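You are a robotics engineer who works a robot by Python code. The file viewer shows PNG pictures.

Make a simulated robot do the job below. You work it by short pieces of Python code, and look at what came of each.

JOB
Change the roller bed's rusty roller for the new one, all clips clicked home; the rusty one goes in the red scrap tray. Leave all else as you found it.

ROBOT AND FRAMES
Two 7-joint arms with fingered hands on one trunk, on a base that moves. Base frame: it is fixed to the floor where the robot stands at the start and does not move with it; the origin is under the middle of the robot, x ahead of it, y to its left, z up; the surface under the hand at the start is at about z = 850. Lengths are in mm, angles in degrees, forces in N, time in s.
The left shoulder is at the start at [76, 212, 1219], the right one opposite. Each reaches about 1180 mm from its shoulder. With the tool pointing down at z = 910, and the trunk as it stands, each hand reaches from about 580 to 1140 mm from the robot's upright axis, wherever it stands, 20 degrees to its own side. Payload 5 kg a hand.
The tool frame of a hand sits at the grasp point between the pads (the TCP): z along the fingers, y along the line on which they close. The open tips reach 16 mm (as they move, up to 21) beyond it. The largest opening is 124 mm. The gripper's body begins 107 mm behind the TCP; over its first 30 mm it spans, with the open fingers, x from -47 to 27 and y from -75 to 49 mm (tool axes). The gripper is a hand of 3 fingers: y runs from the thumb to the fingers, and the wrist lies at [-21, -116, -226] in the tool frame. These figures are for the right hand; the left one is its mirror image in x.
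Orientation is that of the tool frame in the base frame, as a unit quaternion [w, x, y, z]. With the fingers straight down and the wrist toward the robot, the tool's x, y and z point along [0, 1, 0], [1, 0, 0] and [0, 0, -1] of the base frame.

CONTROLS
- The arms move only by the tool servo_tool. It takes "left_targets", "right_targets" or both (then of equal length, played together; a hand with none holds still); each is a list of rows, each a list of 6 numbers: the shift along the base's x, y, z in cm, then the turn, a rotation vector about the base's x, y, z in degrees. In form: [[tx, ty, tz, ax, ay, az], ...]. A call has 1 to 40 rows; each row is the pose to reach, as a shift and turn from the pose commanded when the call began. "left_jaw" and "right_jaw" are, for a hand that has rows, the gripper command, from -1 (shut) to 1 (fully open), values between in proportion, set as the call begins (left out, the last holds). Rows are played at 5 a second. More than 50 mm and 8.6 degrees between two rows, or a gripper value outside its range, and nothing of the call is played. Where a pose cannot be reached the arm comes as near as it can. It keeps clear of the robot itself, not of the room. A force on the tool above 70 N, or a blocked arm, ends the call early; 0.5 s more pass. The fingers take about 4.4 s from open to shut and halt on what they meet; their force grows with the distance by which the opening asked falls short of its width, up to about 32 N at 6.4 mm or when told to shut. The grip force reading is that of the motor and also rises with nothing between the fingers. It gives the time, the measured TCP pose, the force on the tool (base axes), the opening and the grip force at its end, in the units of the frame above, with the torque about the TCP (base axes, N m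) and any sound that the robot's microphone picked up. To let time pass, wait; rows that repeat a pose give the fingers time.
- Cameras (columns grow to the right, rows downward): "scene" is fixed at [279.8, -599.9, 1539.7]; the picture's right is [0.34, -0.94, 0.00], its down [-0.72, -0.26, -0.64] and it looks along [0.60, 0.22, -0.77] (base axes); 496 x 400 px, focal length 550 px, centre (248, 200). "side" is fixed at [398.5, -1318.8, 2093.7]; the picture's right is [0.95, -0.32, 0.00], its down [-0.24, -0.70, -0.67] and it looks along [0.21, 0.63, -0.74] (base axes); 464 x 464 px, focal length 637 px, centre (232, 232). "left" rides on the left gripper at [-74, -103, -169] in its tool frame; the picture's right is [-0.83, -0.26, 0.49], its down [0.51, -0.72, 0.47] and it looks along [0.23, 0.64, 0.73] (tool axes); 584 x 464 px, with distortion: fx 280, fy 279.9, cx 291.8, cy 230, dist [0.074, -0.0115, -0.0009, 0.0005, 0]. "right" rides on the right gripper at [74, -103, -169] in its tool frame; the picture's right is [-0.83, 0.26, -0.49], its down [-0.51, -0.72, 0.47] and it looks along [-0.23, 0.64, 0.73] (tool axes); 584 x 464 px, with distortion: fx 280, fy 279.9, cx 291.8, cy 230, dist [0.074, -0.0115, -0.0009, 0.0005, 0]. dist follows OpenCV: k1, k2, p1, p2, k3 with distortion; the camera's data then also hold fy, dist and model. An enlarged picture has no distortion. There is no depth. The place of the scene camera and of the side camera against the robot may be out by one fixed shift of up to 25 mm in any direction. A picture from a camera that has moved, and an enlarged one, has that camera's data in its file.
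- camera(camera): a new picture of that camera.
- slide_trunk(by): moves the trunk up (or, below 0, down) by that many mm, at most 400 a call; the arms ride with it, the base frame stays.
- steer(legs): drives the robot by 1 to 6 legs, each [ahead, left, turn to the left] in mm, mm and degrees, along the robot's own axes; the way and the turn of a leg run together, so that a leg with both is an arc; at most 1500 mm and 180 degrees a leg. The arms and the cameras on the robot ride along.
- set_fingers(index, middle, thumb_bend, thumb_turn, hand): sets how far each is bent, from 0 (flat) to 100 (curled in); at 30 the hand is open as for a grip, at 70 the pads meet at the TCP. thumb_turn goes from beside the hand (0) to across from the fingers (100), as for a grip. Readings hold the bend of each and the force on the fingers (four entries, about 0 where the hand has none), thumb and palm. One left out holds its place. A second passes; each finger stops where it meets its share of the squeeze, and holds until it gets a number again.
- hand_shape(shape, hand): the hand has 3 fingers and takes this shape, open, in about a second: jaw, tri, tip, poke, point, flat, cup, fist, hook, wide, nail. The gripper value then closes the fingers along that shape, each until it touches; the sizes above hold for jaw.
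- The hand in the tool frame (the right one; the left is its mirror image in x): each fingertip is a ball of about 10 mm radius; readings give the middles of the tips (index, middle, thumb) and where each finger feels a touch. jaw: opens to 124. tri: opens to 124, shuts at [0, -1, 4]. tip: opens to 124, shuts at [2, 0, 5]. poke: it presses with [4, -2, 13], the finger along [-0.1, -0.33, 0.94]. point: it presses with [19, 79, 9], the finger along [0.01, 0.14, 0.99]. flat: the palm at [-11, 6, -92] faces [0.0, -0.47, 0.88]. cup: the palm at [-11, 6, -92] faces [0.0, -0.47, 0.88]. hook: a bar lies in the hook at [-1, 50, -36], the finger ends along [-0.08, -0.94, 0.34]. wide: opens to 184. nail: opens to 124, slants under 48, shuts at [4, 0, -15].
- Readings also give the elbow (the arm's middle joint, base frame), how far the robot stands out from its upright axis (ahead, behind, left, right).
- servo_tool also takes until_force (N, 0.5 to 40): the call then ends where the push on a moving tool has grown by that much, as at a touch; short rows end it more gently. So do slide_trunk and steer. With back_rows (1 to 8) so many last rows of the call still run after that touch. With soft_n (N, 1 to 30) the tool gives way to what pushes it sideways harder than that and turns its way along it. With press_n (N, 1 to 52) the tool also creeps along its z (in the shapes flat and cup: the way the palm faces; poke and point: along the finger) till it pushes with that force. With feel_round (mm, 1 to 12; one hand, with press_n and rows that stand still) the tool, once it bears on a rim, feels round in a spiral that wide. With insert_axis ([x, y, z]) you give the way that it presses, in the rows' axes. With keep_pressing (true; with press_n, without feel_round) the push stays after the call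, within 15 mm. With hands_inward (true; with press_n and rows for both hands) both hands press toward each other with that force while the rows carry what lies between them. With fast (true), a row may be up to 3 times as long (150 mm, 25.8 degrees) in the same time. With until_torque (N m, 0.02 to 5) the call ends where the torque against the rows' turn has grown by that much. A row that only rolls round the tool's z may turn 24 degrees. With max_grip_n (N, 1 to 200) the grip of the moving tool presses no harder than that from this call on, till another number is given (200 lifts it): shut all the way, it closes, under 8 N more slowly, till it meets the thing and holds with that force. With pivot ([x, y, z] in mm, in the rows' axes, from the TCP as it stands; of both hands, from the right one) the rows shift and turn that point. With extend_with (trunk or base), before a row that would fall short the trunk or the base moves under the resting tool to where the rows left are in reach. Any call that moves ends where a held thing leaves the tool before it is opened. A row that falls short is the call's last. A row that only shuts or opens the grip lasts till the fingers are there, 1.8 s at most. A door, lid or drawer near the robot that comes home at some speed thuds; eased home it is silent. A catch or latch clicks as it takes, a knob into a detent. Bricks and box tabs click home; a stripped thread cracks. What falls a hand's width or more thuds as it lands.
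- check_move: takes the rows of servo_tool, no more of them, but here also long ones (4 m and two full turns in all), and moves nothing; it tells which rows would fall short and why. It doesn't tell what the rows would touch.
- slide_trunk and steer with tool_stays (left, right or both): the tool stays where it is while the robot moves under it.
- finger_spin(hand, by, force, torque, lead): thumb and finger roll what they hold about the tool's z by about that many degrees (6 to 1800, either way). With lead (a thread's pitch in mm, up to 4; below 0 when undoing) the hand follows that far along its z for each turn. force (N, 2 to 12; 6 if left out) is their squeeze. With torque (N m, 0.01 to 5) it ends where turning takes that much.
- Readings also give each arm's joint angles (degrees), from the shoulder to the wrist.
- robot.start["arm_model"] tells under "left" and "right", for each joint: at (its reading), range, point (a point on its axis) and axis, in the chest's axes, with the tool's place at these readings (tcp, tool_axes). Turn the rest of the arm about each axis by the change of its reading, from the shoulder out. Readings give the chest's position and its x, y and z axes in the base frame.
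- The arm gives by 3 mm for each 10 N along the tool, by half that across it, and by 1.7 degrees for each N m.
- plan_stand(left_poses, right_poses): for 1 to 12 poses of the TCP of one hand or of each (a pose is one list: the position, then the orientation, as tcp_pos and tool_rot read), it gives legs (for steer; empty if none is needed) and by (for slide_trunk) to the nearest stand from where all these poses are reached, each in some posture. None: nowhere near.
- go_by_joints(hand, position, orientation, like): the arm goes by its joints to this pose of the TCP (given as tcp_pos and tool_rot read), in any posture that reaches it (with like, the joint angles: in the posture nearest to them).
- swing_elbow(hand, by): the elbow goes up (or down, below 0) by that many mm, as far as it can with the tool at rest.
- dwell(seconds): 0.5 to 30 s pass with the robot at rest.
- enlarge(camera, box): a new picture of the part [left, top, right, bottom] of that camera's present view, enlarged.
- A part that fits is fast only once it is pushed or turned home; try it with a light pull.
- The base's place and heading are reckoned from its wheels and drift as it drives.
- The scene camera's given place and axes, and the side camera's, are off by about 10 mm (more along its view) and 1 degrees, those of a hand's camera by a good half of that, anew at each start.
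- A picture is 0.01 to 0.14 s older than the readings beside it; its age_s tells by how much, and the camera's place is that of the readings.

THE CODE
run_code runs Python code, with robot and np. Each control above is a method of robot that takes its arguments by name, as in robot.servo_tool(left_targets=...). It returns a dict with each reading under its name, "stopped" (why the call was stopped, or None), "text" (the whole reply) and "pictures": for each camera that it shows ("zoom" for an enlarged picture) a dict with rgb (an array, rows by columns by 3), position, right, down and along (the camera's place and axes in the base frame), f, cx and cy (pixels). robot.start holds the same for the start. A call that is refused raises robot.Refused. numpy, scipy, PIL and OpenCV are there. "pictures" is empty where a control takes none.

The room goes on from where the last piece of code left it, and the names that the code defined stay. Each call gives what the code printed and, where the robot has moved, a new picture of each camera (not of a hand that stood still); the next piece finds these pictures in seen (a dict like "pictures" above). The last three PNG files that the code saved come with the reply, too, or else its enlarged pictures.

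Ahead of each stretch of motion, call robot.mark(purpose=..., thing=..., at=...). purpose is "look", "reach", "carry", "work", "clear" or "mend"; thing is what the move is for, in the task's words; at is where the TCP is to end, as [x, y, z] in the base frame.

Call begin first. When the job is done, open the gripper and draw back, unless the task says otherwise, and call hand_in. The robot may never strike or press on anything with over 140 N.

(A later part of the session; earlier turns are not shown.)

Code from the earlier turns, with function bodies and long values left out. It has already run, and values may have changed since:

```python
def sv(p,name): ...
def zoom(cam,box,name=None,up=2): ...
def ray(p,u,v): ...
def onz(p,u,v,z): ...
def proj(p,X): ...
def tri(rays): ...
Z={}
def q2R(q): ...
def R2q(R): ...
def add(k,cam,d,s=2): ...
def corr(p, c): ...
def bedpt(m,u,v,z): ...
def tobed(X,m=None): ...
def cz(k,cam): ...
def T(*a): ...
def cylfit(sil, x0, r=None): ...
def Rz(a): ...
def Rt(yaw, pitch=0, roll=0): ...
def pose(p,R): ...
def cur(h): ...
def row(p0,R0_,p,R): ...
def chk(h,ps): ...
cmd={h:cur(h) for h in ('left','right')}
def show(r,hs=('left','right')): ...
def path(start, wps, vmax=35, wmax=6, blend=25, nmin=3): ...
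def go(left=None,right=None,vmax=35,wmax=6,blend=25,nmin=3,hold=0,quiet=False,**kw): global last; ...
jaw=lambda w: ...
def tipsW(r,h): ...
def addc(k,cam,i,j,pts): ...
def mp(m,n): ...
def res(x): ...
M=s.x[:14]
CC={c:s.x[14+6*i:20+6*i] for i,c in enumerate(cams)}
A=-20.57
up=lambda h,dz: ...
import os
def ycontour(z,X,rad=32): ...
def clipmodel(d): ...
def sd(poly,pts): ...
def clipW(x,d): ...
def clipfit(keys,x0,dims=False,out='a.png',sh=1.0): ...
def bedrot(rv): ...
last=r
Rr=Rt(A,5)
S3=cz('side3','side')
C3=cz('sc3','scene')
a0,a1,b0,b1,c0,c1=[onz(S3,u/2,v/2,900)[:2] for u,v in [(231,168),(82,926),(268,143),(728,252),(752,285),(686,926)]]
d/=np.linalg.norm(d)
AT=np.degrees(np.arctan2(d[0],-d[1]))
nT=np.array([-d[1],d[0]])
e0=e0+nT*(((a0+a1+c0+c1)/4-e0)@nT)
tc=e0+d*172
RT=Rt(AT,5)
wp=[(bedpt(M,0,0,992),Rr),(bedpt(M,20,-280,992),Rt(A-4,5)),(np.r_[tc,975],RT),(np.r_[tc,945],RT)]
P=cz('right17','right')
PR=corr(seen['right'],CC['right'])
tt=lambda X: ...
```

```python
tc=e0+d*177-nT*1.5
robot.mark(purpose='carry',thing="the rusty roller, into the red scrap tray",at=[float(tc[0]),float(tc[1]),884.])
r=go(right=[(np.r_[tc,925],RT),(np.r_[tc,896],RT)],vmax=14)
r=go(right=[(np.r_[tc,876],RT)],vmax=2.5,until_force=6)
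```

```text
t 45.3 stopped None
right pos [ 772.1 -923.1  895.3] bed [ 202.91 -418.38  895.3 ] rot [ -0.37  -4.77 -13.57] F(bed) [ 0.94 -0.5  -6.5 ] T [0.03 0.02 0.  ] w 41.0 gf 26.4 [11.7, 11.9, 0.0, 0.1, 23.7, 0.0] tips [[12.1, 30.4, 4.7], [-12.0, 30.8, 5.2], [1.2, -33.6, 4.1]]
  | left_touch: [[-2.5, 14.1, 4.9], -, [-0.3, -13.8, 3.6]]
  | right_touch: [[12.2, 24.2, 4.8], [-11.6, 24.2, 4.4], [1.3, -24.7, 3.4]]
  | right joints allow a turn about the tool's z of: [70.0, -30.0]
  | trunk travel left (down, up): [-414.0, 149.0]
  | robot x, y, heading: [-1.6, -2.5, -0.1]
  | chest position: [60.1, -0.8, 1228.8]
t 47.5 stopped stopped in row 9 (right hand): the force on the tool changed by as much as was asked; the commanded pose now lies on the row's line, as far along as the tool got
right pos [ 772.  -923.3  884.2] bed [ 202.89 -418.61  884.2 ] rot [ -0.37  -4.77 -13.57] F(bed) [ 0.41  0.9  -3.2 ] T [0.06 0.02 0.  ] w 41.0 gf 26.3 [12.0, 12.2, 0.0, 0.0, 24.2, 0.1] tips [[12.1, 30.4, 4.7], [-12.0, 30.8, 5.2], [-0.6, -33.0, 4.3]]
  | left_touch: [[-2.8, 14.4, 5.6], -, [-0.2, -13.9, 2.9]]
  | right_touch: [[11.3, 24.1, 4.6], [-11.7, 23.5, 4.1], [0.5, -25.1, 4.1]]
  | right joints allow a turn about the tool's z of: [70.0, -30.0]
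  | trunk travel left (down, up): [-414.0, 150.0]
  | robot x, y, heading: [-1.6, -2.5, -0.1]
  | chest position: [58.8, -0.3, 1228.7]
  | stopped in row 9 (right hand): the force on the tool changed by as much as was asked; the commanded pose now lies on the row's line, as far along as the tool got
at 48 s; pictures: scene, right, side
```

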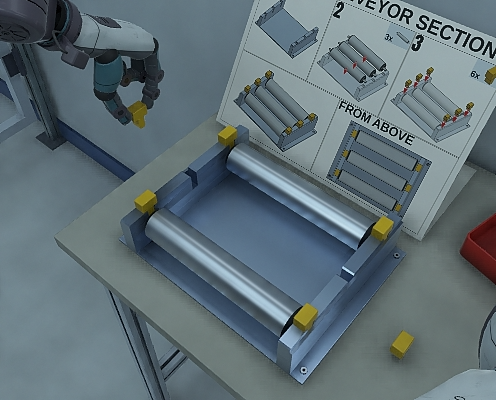

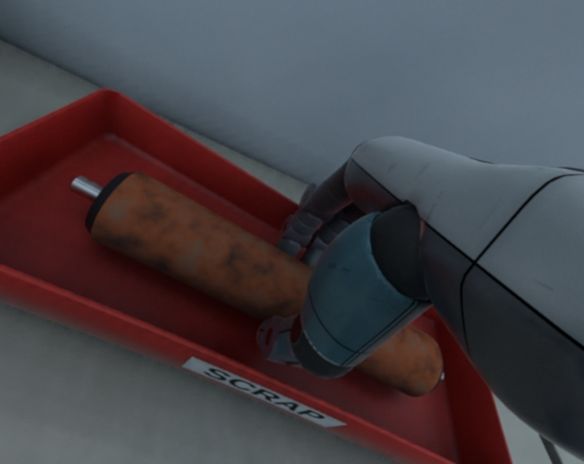

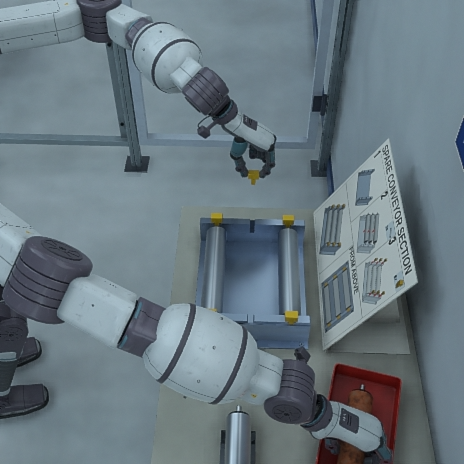

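```python
print('axle tip',T(('side2','side',453,262),('sc3','scene',858,762),('right2','right',143,148),('right3','right',1036,751)))
sil=[(cz('side2','side'),u/2,v/2) for u,v in [(303,410),(283,920),(594,410),(588,920)]]+[(cz('right2','right'),u/2,v/2) for u,v in [(300,172),(940,835),(180,322),(735,900)]]
x,_=cylfit(sil,[520,-930,885,-20]); print(x,tobed([x[0],-930,x[1]]))
gn=bedpt(M,tobed([x[0],-930,0])[0]-0.5,-479,884)
robot.mark(purpose='clear',thing="the rusty roller in the scrap tray",at=[float(a) for a in cmd['right'][0]+[0,0,60]])
r=go(right=[cmd['right']],right_jaw=jaw(56),nmin=1)
robot.mark(purpose='reach',thing="the new roller",at=[float(a) for a in gn])
r=go(right=[up('right',72),(gn+[0,0,72],Rr),(gn+[0,0,45],Rr)],vmax=28,blend=25,right_jaw=jaw(58))
Z['right18']=zoom('right',[30,150,210,310],'a.png')
Z['right18b']=zoom('right',[320,300,460,420],'b.png')
```

```text
axle tip (array([ 593.25, -762.04,  882.78]), array([ -21.16, -330.51,  882.78]), array([1.71, 0.45, 2.38, 1.58]))
[531.94 881.16 -20.52  25.04] [ -19.47 -509.31  881.16]
t 49.6 stopped None
right pos [ 772.6 -923.1  883.6] bed [ 203.38 -418.21  883.6 ] rot [ -0.44  -4.87 -13.57] F(bed) [ 0.28  0.11 -0.2 ] T [-0.02 -0.02  0.  ] w 55.7 gf 0.1 [0.1, 0.1, 0.1, 0.0, 0.3, 0.0] tips [[12.3, 37.4, 4.6], [-12.0, 38.3, 5.4], [-0.1, -38.8, 2.8]]
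  | left_mean force: [0.02, -0.05, -0.26]
  | left_touch: [[-1.5, 13.9, 4.9], -, [0.1, -14.1, 3.5]]
  | right_mean force: [0.0, -0.08, -0.32]
  | right_touch: [-, -, [0.3, -59.9, -16.5]]
  | right joints allow a turn about the tool's z of: [70.0, -30.0]
  | trunk travel left (down, up): [-414.0, 150.0]
  | robot x, y, heading: [-1.6, -2.5, -0.1]
  | chest position: [58.4, -0.0, 1228.8]
t 52.9 stopped None
right pos [ 542.1 -900.5  927.8] bed [ -20.34 -478.12  927.8 ] rot [-0.03 -5.28  0.02] F(bed) [0.63 0.02 0.3 ] T [-0.01 -0.   -0.03] w 57.5 gf 0.3 [0.0, 0.1, 0.0, 0.0, 0.0, 0.1] tips [[12.3, 37.4, 4.6], [-12.0, 38.3, 5.4], [-0.1, -38.8, 2.8]]
  | left_touch: [[-1.5, 13.4, 5.4], -, [-0.1, -14.1, 3.2]]
  | right joints allow a turn about the tool's z of: [200.0, -100.0]
  | trunk travel left (down, up): [-414.0, 150.0]
  | robot x, y, heading: [-1.6, -2.5, -0.1]
  | chest position: [58.3, -0.1, 1229.0]
at 53 s; pictures: scene, right, side, a.png, b.png
```

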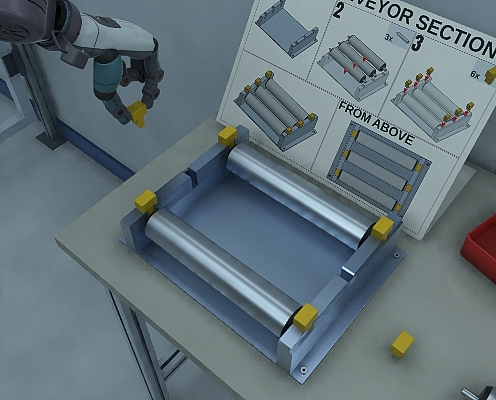

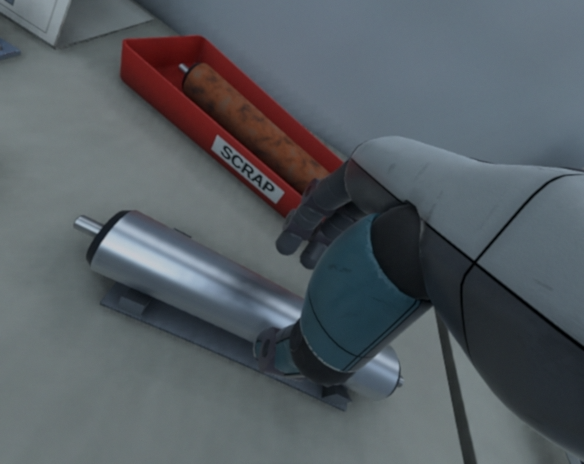

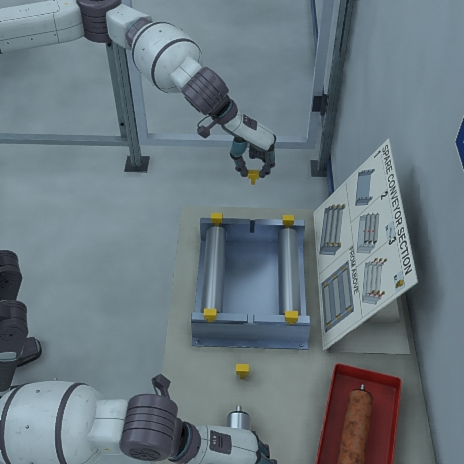

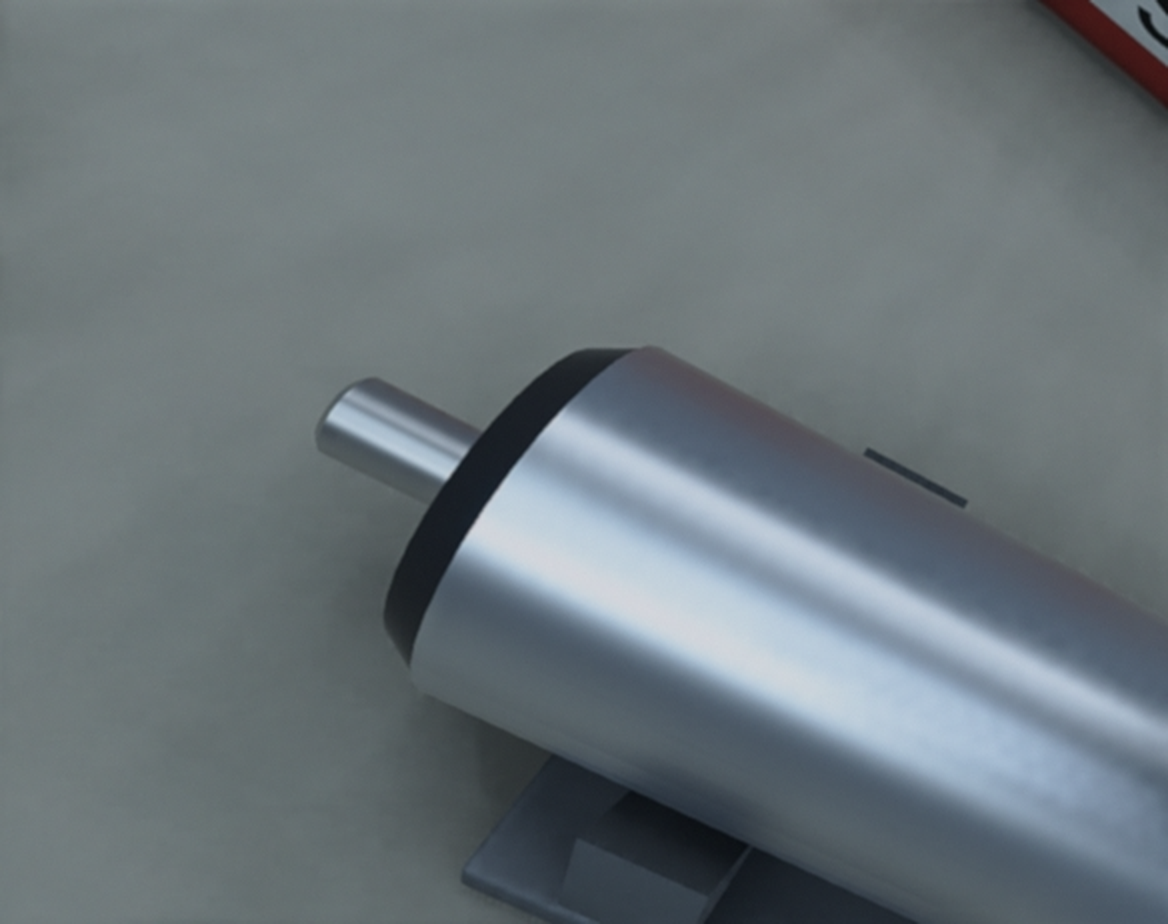

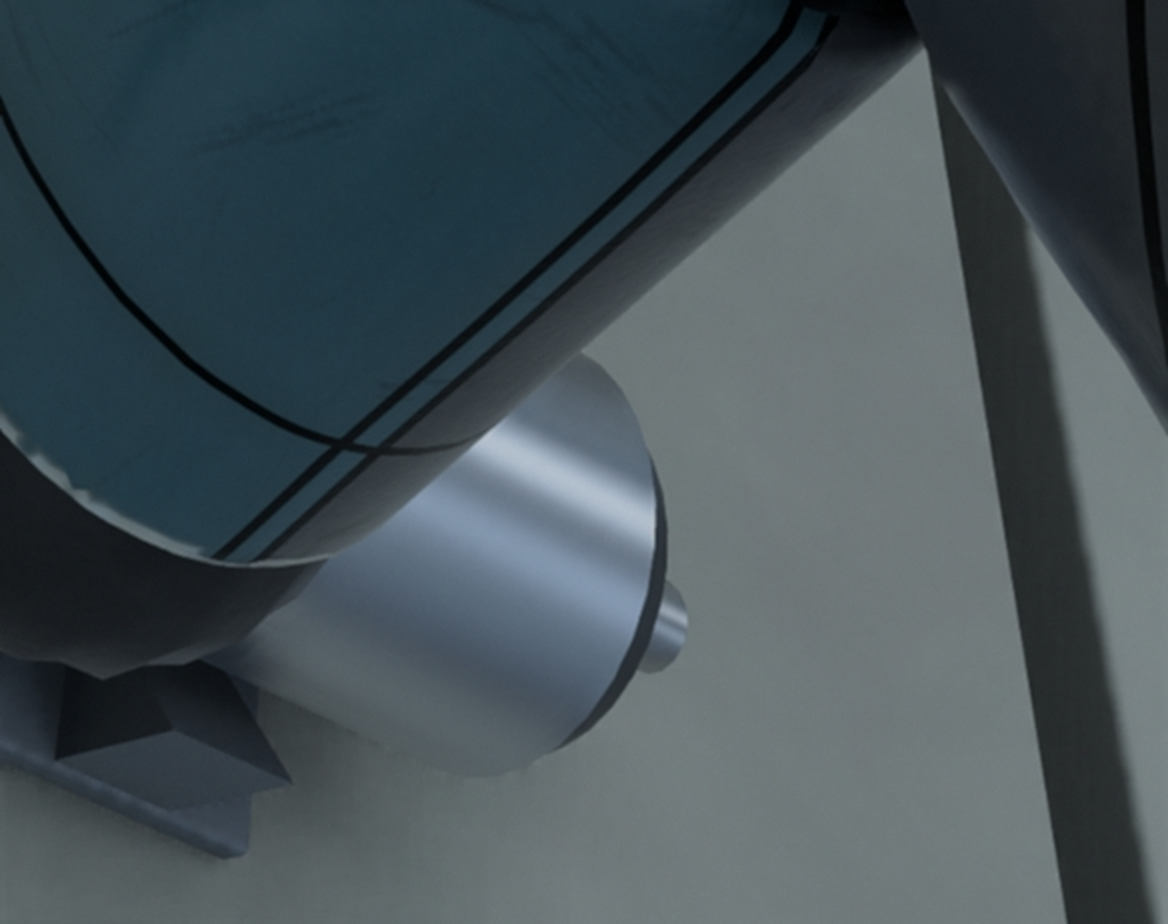

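```python
for z in (881.2,882.5):
    a=tobed(onz(cz('right18','right'),349/2,414/2,z)); b=tobed(onz(cz('right18b','right'),660/2,627/2,z)); print(a,b,(a+b)/2,np.linalg.norm(a-b))
print(T(('right18','right',349,414),('side2','side',453,262),('sc3','scene',858,762)))
print('ref tip',T(('right16','right',372,328),('left10','left',375,462)), tobed(onz(cz('side18','side'),439/2,799/2,934)))
```

```text
[ -17.69 -330.98  881.2 ] [ -18.19 -629.49  881.2 ] [ -17.94 -480.23  881.2 ] 298.5083523178833
[ -18.42 -331.47  882.5 ] [ -18.91 -628.1   882.5 ] [ -18.66 -479.79  882.5 ] 296.6295290111893
(array([ 594.64, -762.57,  882.86]), array([ -19.67, -330.52,  882.86]), array([1.51, 0.9 , 1.12]))
ref tip (array([ 777.68, -319.45,  936.93]), array([ -4.17, 148.67, 936.93]), array([0.58, 0.58])) [   2.31 -150.14  934.  ]
at 53 s; pictures: none, as the robot has not moved
```

```python
gn=bedpt(M,-19.2,-479.6,885)
robot.mark(purpose='reach',thing="the new roller",at=[float(a) for a in gn])
r=go(right=[(gn,Rr)],vmax=12,until_force=4)
if r['stopped'] is None:
    r=go(right=[(gn,Rr)],right_jaw=-1,max_grip_n=26,nmin=1,hold=3)
Z['right19']=zoom('right',[20,130,200,290],'a.png')
os.remove('b.png')
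```

```text
t 55.2 stopped None
right pos [ 543.9 -902.2  883.7] bed [ -18.06 -479.08  883.7 ] rot [-0.03 -5.28  0.02] F(bed) [ 0.08 -0.5  -0.6 ] T [-0.01 -0.08 -0.04] w 57.5 gf 0.1 [0.0, 0.0, 0.0, 0.0, 0.0, 0.0] tips [[12.3, 37.4, 4.6], [-12.0, 38.3, 5.4], [-0.1, -38.8, 2.8]]
  | left_touch: [[-1.6, 14.2, 4.5], -, [-0.1, -13.2, 3.3]]
  | right joints allow a turn about the tool's z of: [190.0, -90.0]
  | trunk travel left (down, up): [-414.0, 150.0]
  | robot x, y, heading: [-1.6, -2.5, -0.1]
  | chest position: [58.5, -0.0, 1228.4]
t 57.0 stopped None
right pos [ 544.  -902.   883.3] bed [ -18.04 -478.85  883.3 ] rot [ 0.19 -5.16  0.02] F(bed) [0.29 0.64 0.4 ] T [ 0.03  0.01 -0.02] w 43.0 gf 26.0 [11.3, 11.7, 0.0, 0.0, 22.2, 0.0] tips [[11.3, 30.9, 5.0], [-13.1, 30.3, 5.0], [0.4, -33.0, 3.0]]
  | left_mean force: [-0.11, 0.07, -0.08]
  | left_touch: [[-1.8, 14.2, 5.5], -, [0.8, -14.0, 3.1]]
  | right_mean force: [0.56, 0.23, 0.07]
  | right_touch: [[12.0, 23.9, 2.7], [-13.4, 23.7, 3.8], [0.5, -25.3, 4.6]]
  | right joints allow a turn about the tool's z of: [190.0, -90.0]
  | trunk travel left (down, up): [-414.0, 150.0]
  | robot x, y, heading: [-1.6, -2.5, -0.1]
  | chest position: [58.7, -0.0, 1228.4]
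at 57 s; pictures: scene, right, side, a.png
```

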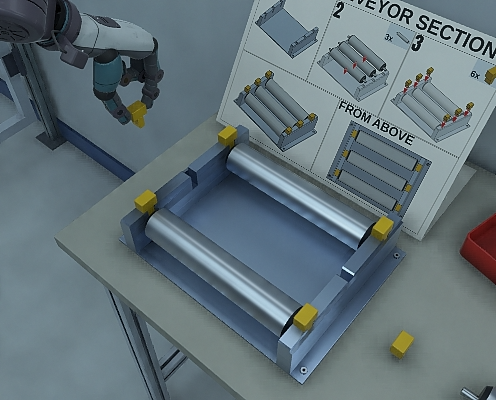

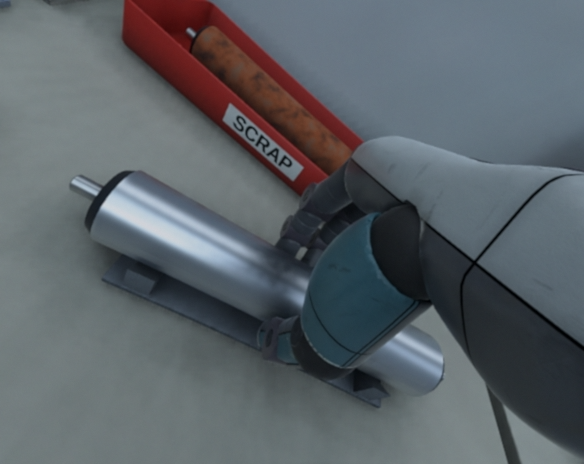

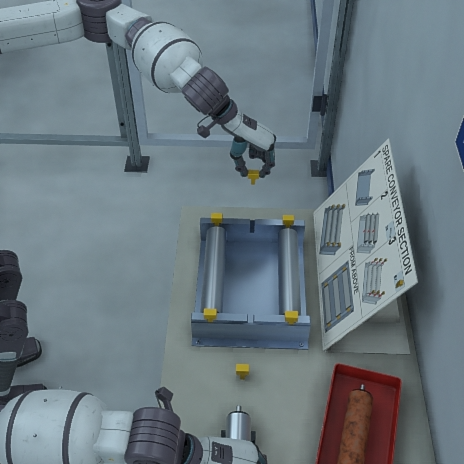

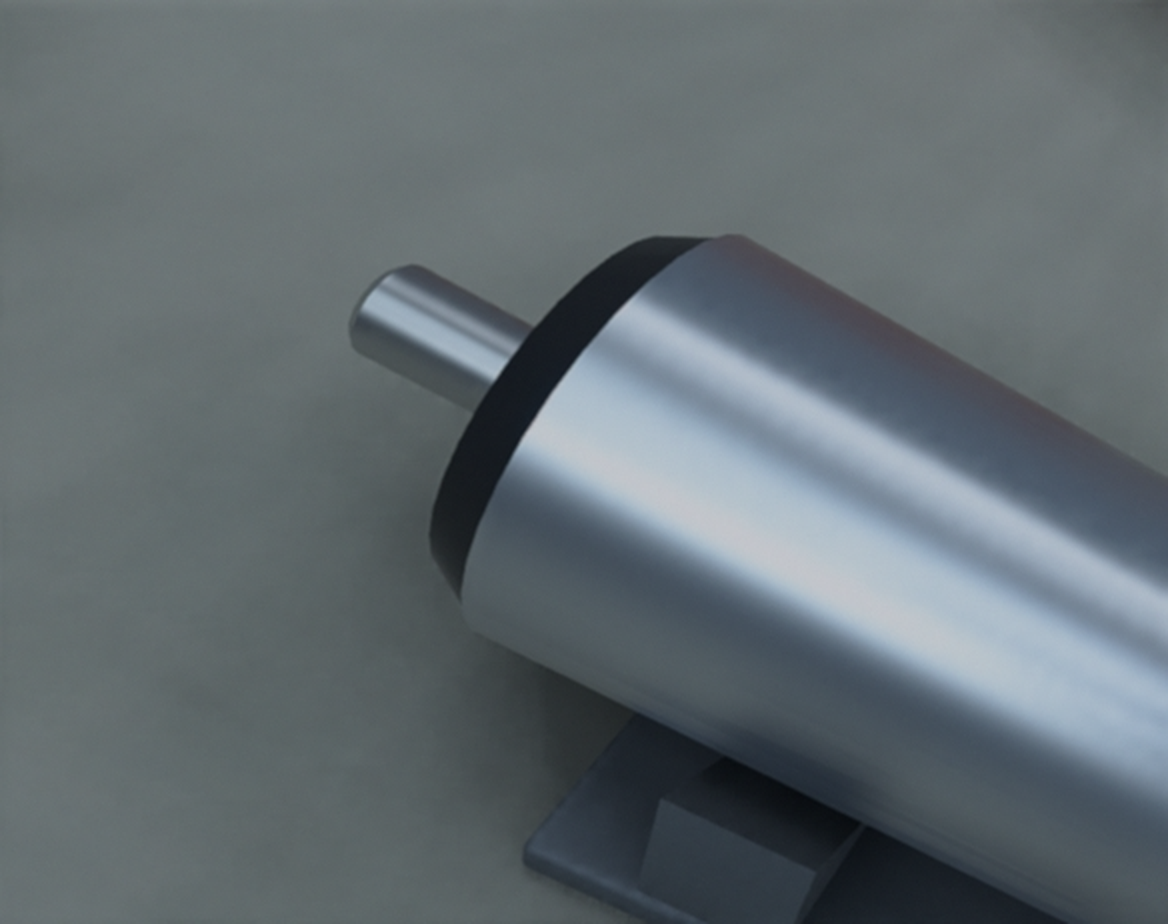

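```python
g=bedpt(M,0,0.3,900.5)
robot.mark(purpose='carry',thing="the new roller, into the bed's middle slots",at=[float(a) for a in g])
r=go(right=[up('right',50),(bedpt(M,-15,-400,990),Rr),(bedpt(M,0,0.3,990),Rr),(bedpt(M,0,0.3,942),Rr)],vmax=26,blend=30)
Z['side20']=zoom('side',[195,205,315,335],'a.png')
Z['right20']=zoom('right',[20,130,200,290],'b.png')
Z['right20b']=zoom('right',[340,290,480,410])
Z['left11']=zoom('left',[400,205,500,305],'c.png')
```

```text
t 62.6 stopped None
right pos [ 730.4 -459.8  939.7] bed [  0.93   0.65 939.7 ] rot [ 0.19 -5.16  0.02] F(bed) [ 0.4  -0.49 -7.7 ] T [ 0.   -0.03 -0.03] w 41.8 gf 25.7 [10.8, 11.1, 0.0, 0.1, 22.1, 0.0] tips [[12.2, 29.8, 4.8], [-13.4, 30.5, 4.3], [0.4, -33.0, 3.0]]
  | left_touch: [[-1.9, 14.2, 4.9], -, [0.2, -13.8, 3.3]]
  | right_touch: [[12.1, 23.7, 4.0], [-13.0, 24.0, 3.4], [0.1, -26.1, 3.9]]
  | right joints allow a turn about the tool's z of: [120.0, -30.0]
  | trunk travel left (down, up): [-414.0, 150.0]
  | robot x, y, heading: [-1.6, -2.5, -0.1]
  | chest position: [60.0, -1.6, 1228.3]
at 63 s; pictures: scene, right, side, a.png, b.png, c.png
```

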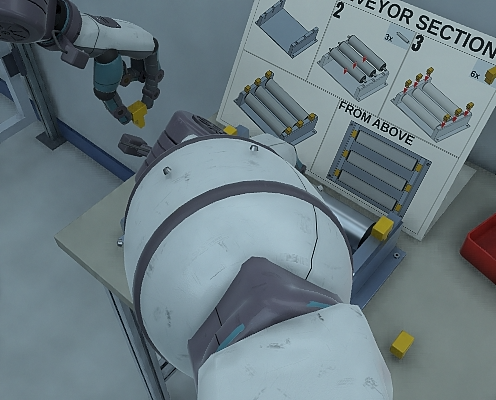

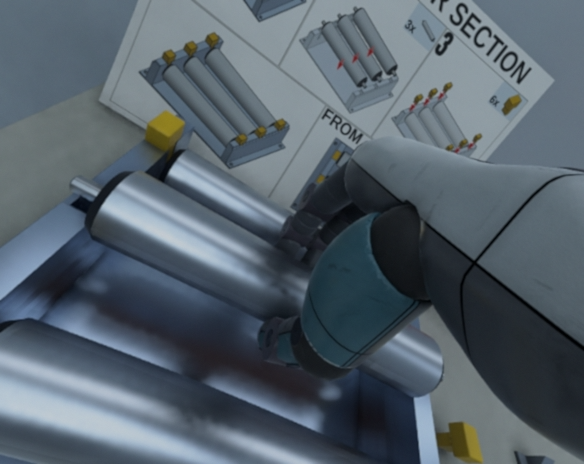

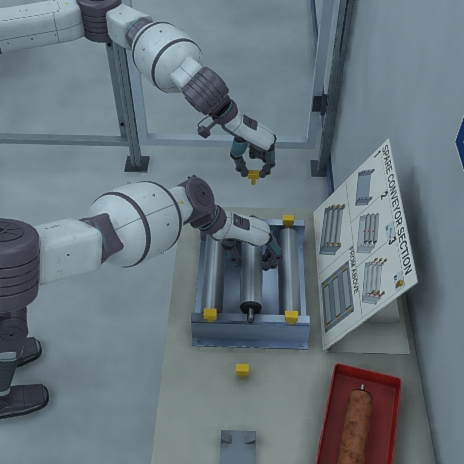

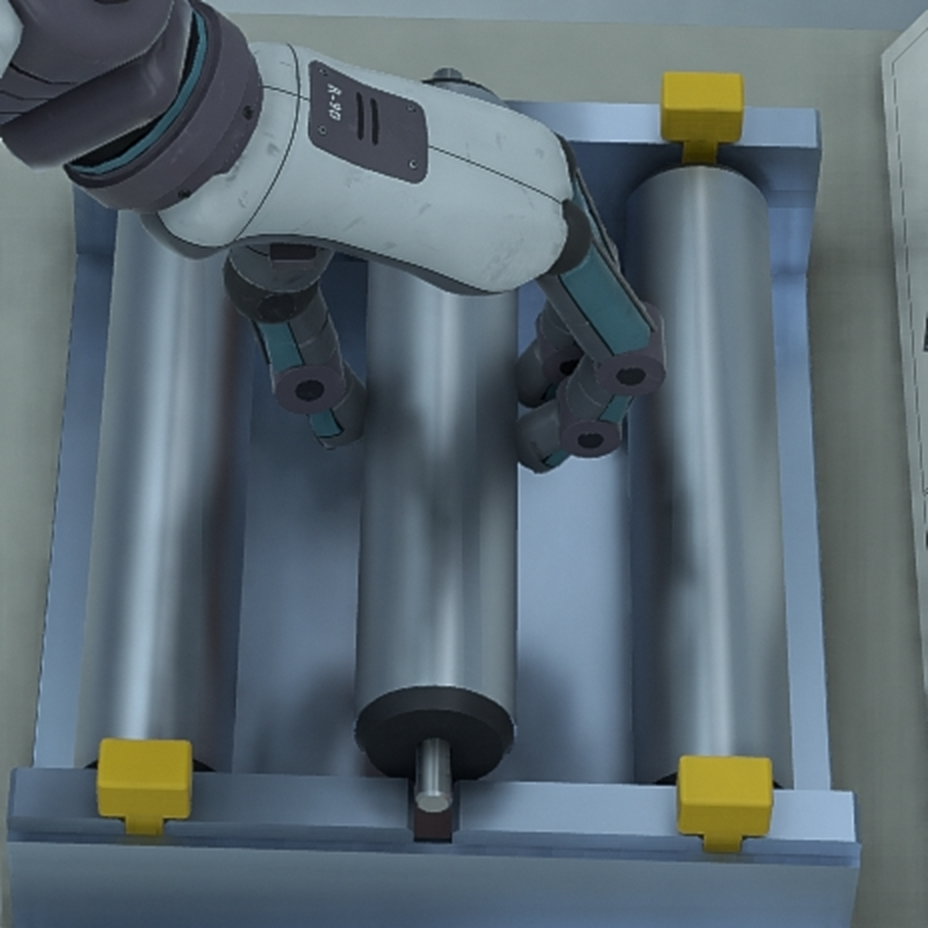

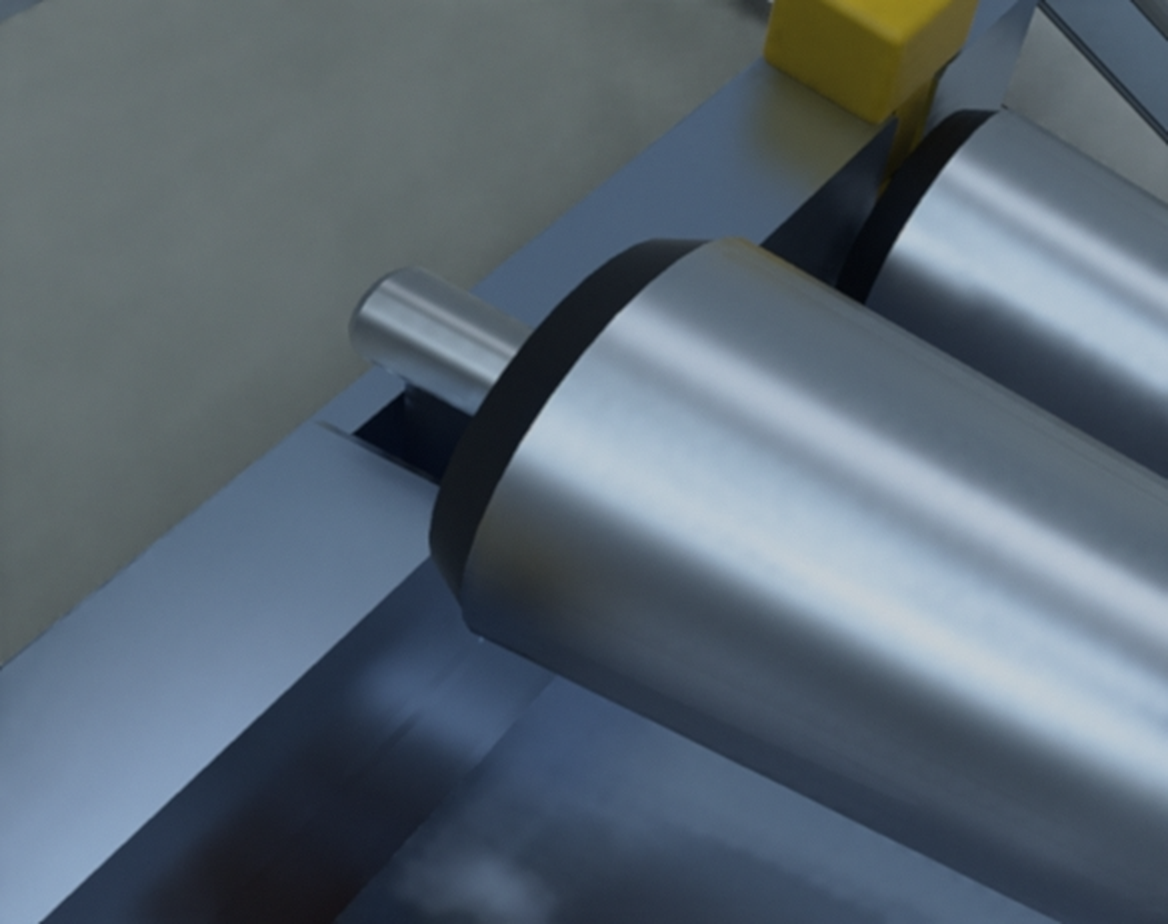

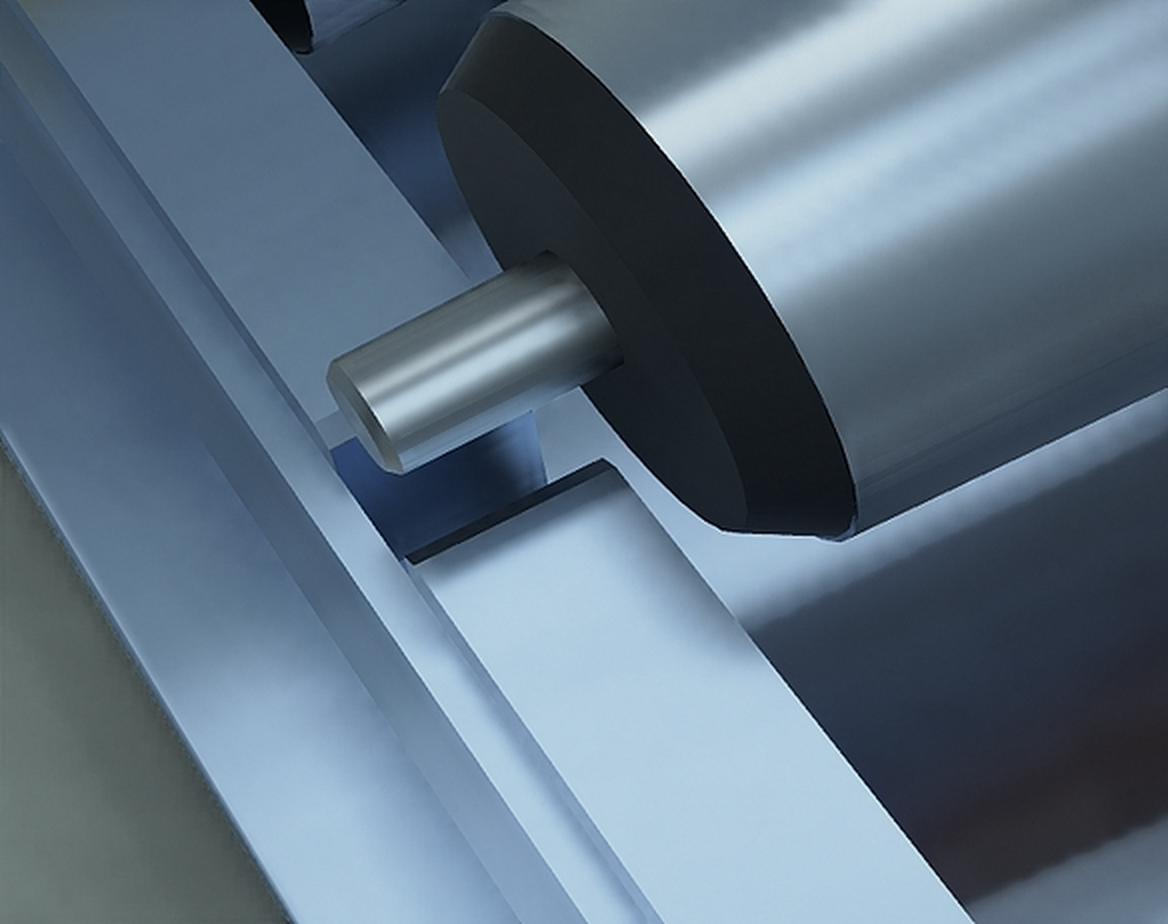

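```python
print('L tip',T(('right20','right',383,311),('left11','left',363,424),('side20','side',448,77)))
print('L ref',T(('right16','right',372,328),('left10','left',375,462),('side18','side',440,14)))
print('R tip',tobed(onz(cz('side20','side'),433/2,800/2,937.5)))
print('R slot',tobed(onz(cz('side20','side'),433/2,839/2,919)),'L slot',tobed(onz(cz('side17','side'),444/2,38/2,919)))
for k,c,pts in (('left11','left',[(313,421),(500,322),(617,468),(414,567)]),('sc6','scene',[(430,268),(521,328),(445,392),(353,333)]),('sc5','scene',[(330,162),(402,209),(359,257),(289,210)])):
    print(k,[tobed(onz(cz(k,c),u/2,v/2,923.8))[:2] for u,v in pts])
```

```text
L tip (array([ 781.59, -321.39,  936.72]), array([  0.18, 148.23, 936.72]), array([0.87, 1.07, 0.4 ]))
L ref (array([ 779.85, -319.99,  933.01]), array([ -1.95, 148.92, 933.01]), array([1.51, 1.13, 0.89]))
R tip [  -0.14 -149.32  937.5 ]
R slot [   0.28 -151.02  919.  ] L slot [  0.04 150.42 919.  ]
left11 [array([  7.4 , 149.84]), array([  7.71, 132.16]), array([ -8.75, 131.98]), array([ -8.69, 149.91])]
sc6 [array([  8.09, 150.39]), array([  8.04, 132.32]), array([ -7.71, 132.07]), array([ -8.03, 149.94])]
sc5 [array([   7.93, -132.57]), array([   7.97, -150.81]), array([  -7.7 , -150.41]), array([  -7.63, -132.68])]
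at 63 s; pictures: none, as the robot has not moved
```

```python
r=go(right=[(bedpt(M,0.1,0.6,895),Rr)],vmax=3.5,until_force=7)
Z['side21']=zoom('side',[195,215,315,335],'a.png')
Z['right21']=zoom('right',[20,130,200,290],'b.png')
Z['left12']=zoom('left',[400,215,490,305],'c.png')
```

```text
t 66.2 stopped stopped in row 16 (right hand): the force on the tool changed by as much as was asked; the commanded pose now lies on the row's line, as far along as the tool got
right pos [ 730.9 -460.7  900.3] bed [  1.72  -0.02 900.3 ] rot [ 0.19 -5.16  0.02] F(bed) [ 0.22  0.83 -4.1 ] T [ 0.02 -0.    0.03] w 41.8 gf 26.0 [11.1, 11.5, 0.1, 0.0, 22.6, 0.1] tips [[12.2, 29.8, 4.8], [-13.4, 30.5, 4.3], [0.4, -33.0, 3.0]]
  | left_touch: [[-1.9, 14.3, 5.4], -, [-0.5, -13.8, 3.7]]
  | right_touch: [[11.7, 24.2, 3.7], [-13.4, 24.1, 4.4], [-0.8, -25.7, 3.8]]
  | right joints allow a turn about the tool's z of: [120.0, -40.0]
  | trunk travel left (down, up): [-414.0, 149.0]
  | robot x, y, heading: [-1.6, -2.5, -0.1]
  | chest position: [59.7, -1.5, 1228.3]
  | stopped in row 16 (right hand): the force on the tool changed by as much as was asked; the commanded pose now lies on the row's line, as far along as the tool got
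at 66 s; pictures: scene, right, side, a.png, b.png, c.png
```

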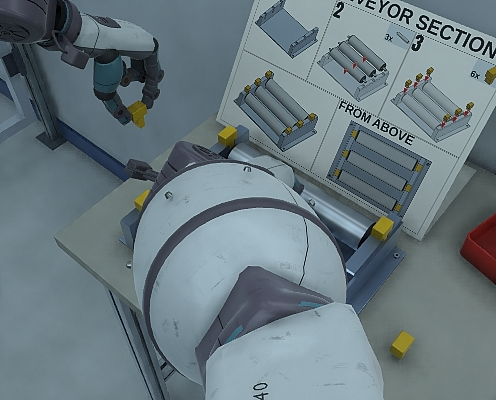

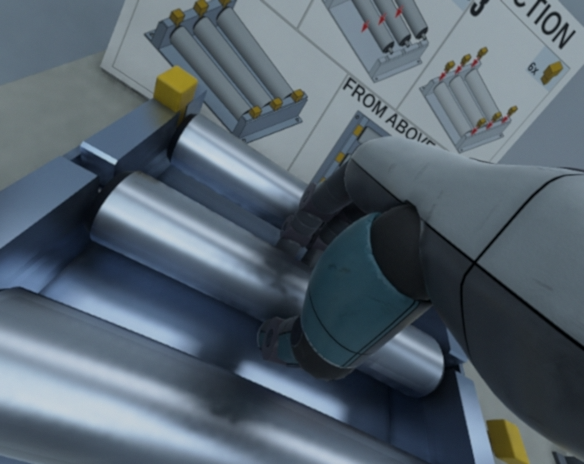

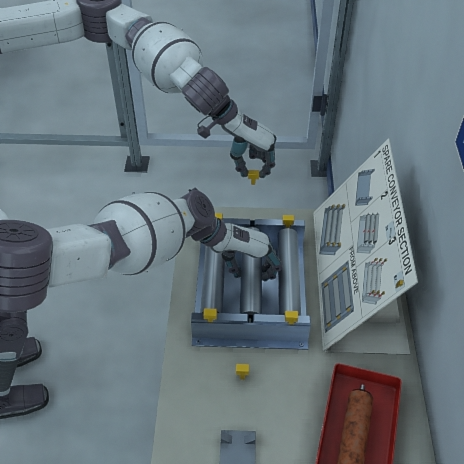

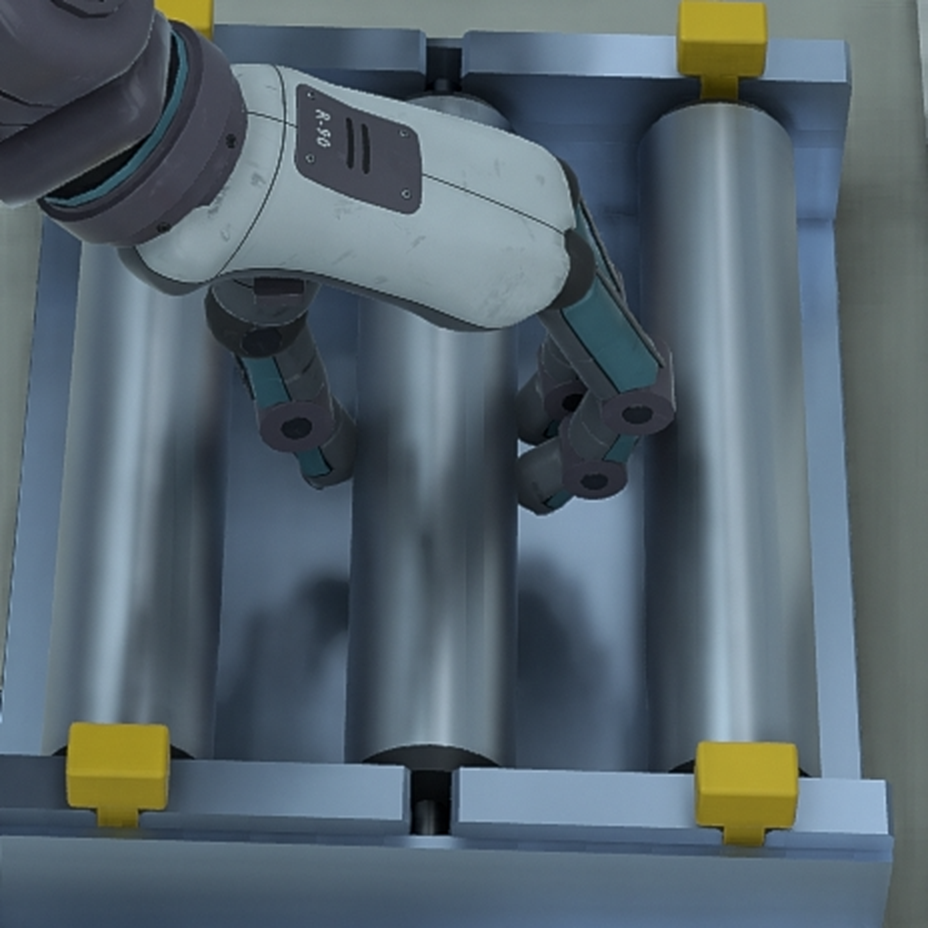

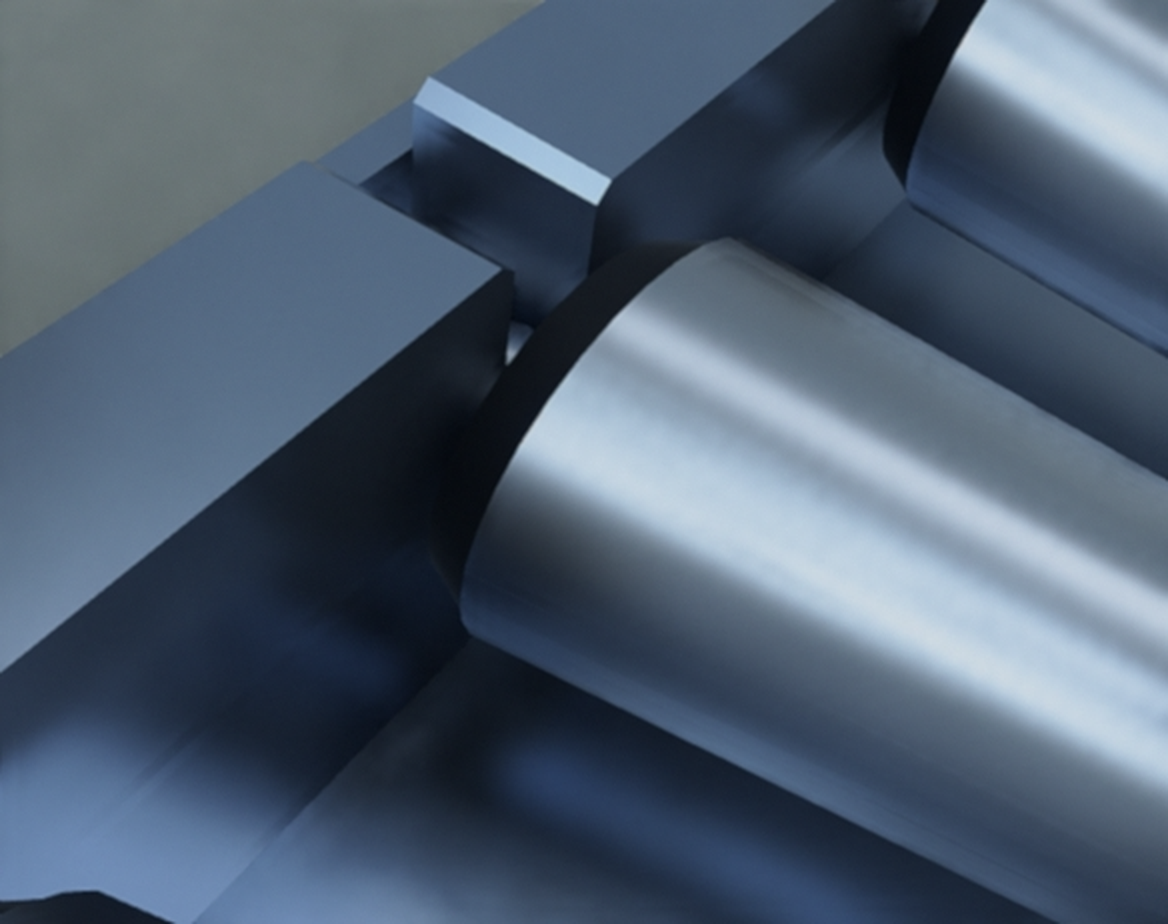

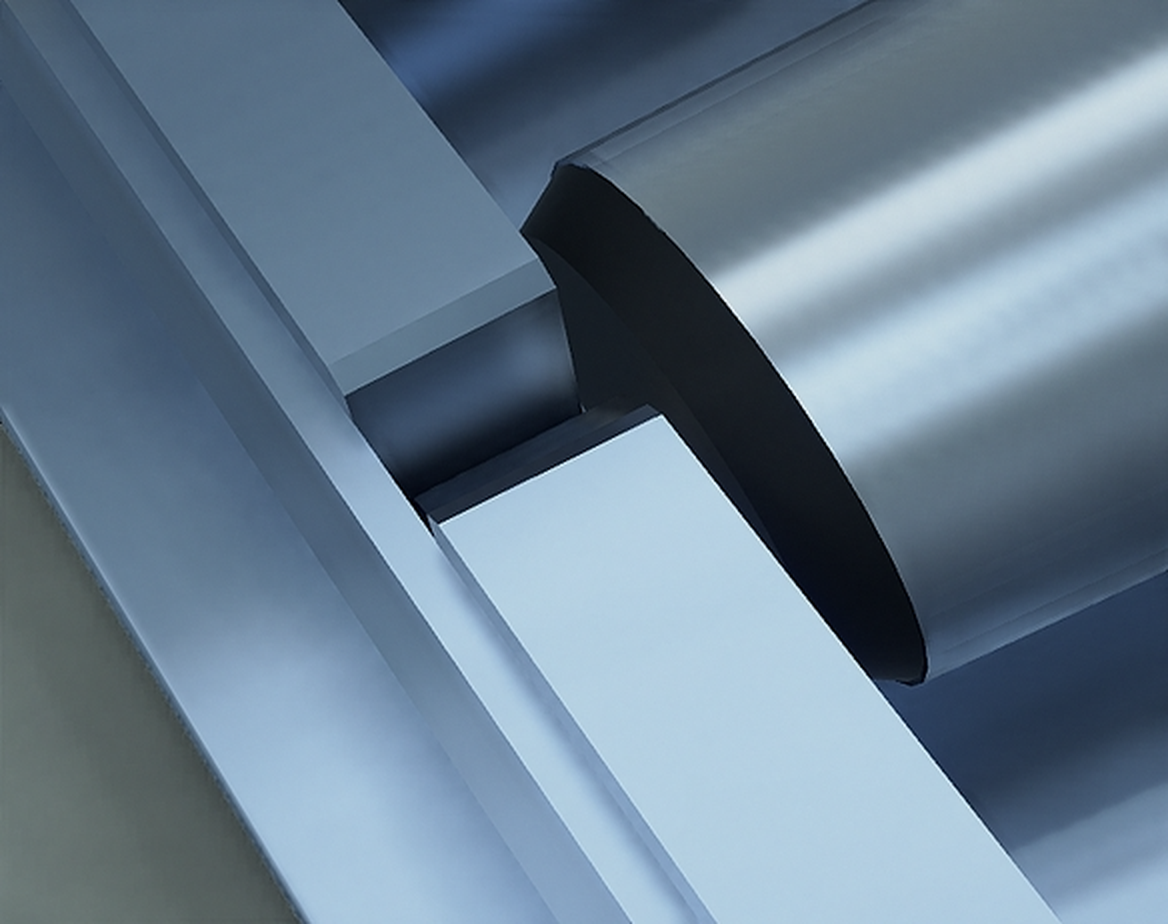

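```python
xs=clipfit([('right13','right'),('side15','side'),('sc5','scene')],np.array([-14,-244,888.5,0,0,0.]),out=None)
robot.mark(purpose='clear',thing="the new roller",at=[float(a) for a in bedpt(M,0,-15,965)])
r=go(right=[cmd['right']],right_jaw=jaw(56),nmin=1,quiet=True)
r=go(right=[up('right',40),(bedpt(M,0,-20,968),Rt(A-1,2))],vmax=18,quiet=True)
gc=bedpt(M,-14.5,-245.0,884.5); Rc=Rt(A-2.5)
robot.mark(purpose='reach',thing="the right clip on the table",at=[float(a) for a in gc])
r=robot.hand_shape(shape='tip',hand='right'); last=r
r=go(right=[(bedpt(M,-3,-70,978),Rc),(gc+[0,0,92],Rc),(gc+[0,0,28],Rc)],left=[(bedpt(M,1.2,141.0,985),Rt(A)),(bedpt(M,1.2,141.0,965),Rt(A))],right_jaw=jaw(42),vmax=26,blend=30)
Z['right22']=zoom('right',[214,240,334,360])
Z['side22']=zoom('side',[205,325,282,400])
Z['left13']=zoom('left',[240,230,360,350],'c.png')
Z['side23']=zoom('side',[213,180,290,250])
xs2=clipfit([('right22','right'),('side15','side'),('sc5','scene')],xs[:6],out='a.png')
xl2=clipfit([('left13','left'),('side23','side')],np.array([0,141,967,0,0,0.]),out='b.png')
```

```text
clip pose [ -15.87 -243.04  891.7     0.83    0.83   -0.52] dims  view shifts [ 0.    0.   -1.47 -2.4  -1.33 -0.85] inl 0.6545842217484008
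t 73.9 stopped None
left pos [ 782.1 -326.8  966.2] bed [  2.55 143.34 966.2 ] rot [-0.22 -0.12  0.05] F(bed) [-0.15 -0.16 -0.2 ] T [ 0.    0.02 -0.01] w 25.0 gf 11.7 [10.3, 0.1, 0.0, 0.0, 10.3, 0.0] tips [[-1.6, 20.4, 5.4], [13.1, -4.0, -71.1], [-0.5, -21.4, 2.0]]
right pos [ 628.4 -683.1  911.5] bed [ -16.02 -244.26  911.5 ] rot [-0.09  0.07 -2.53] F(bed) [0.47 0.18 0.7 ] T [-0.02  0.    0.02] w 37.5 gf 0.2 [0.1, 0.0, 0.0, 0.0, 0.0, 0.0] tips [[1.3, 30.3, 5.8], [-13.0, -3.8, -57.2], [-0.3, -32.0, 4.0]]
  | left_touch: [[-1.3, 13.6, 5.1], -, [-0.5, -14.2, 3.0]]
  | left joints allow a turn about the tool's z of: [110.0, -70.0]
  | right joints allow a turn about the tool's z of: [150.0, -190.0]
  | trunk travel left (down, up): [-414.0, 149.0]
  | robot x, y, heading: [-1.6, -2.5, -0.1]
  | chest position: [57.3, -0.1, 1229.2]
clip pose [ -13.91 -244.2   887.67    0.53    1.15   -0.5 ] dims  view shifts [-0.   -0.    0.36  0.83 -0.08  0.4 ] inl 0.6281512605042017
clip pose [  1.03 140.07 968.38   0.88   0.99  -0.37] dims  view shifts [ 0.   -0.   -0.27  0.53] inl 0.7147335423197492
at 74 s; pictures: scene, right, left, side, c.png, a.png, b.png
```

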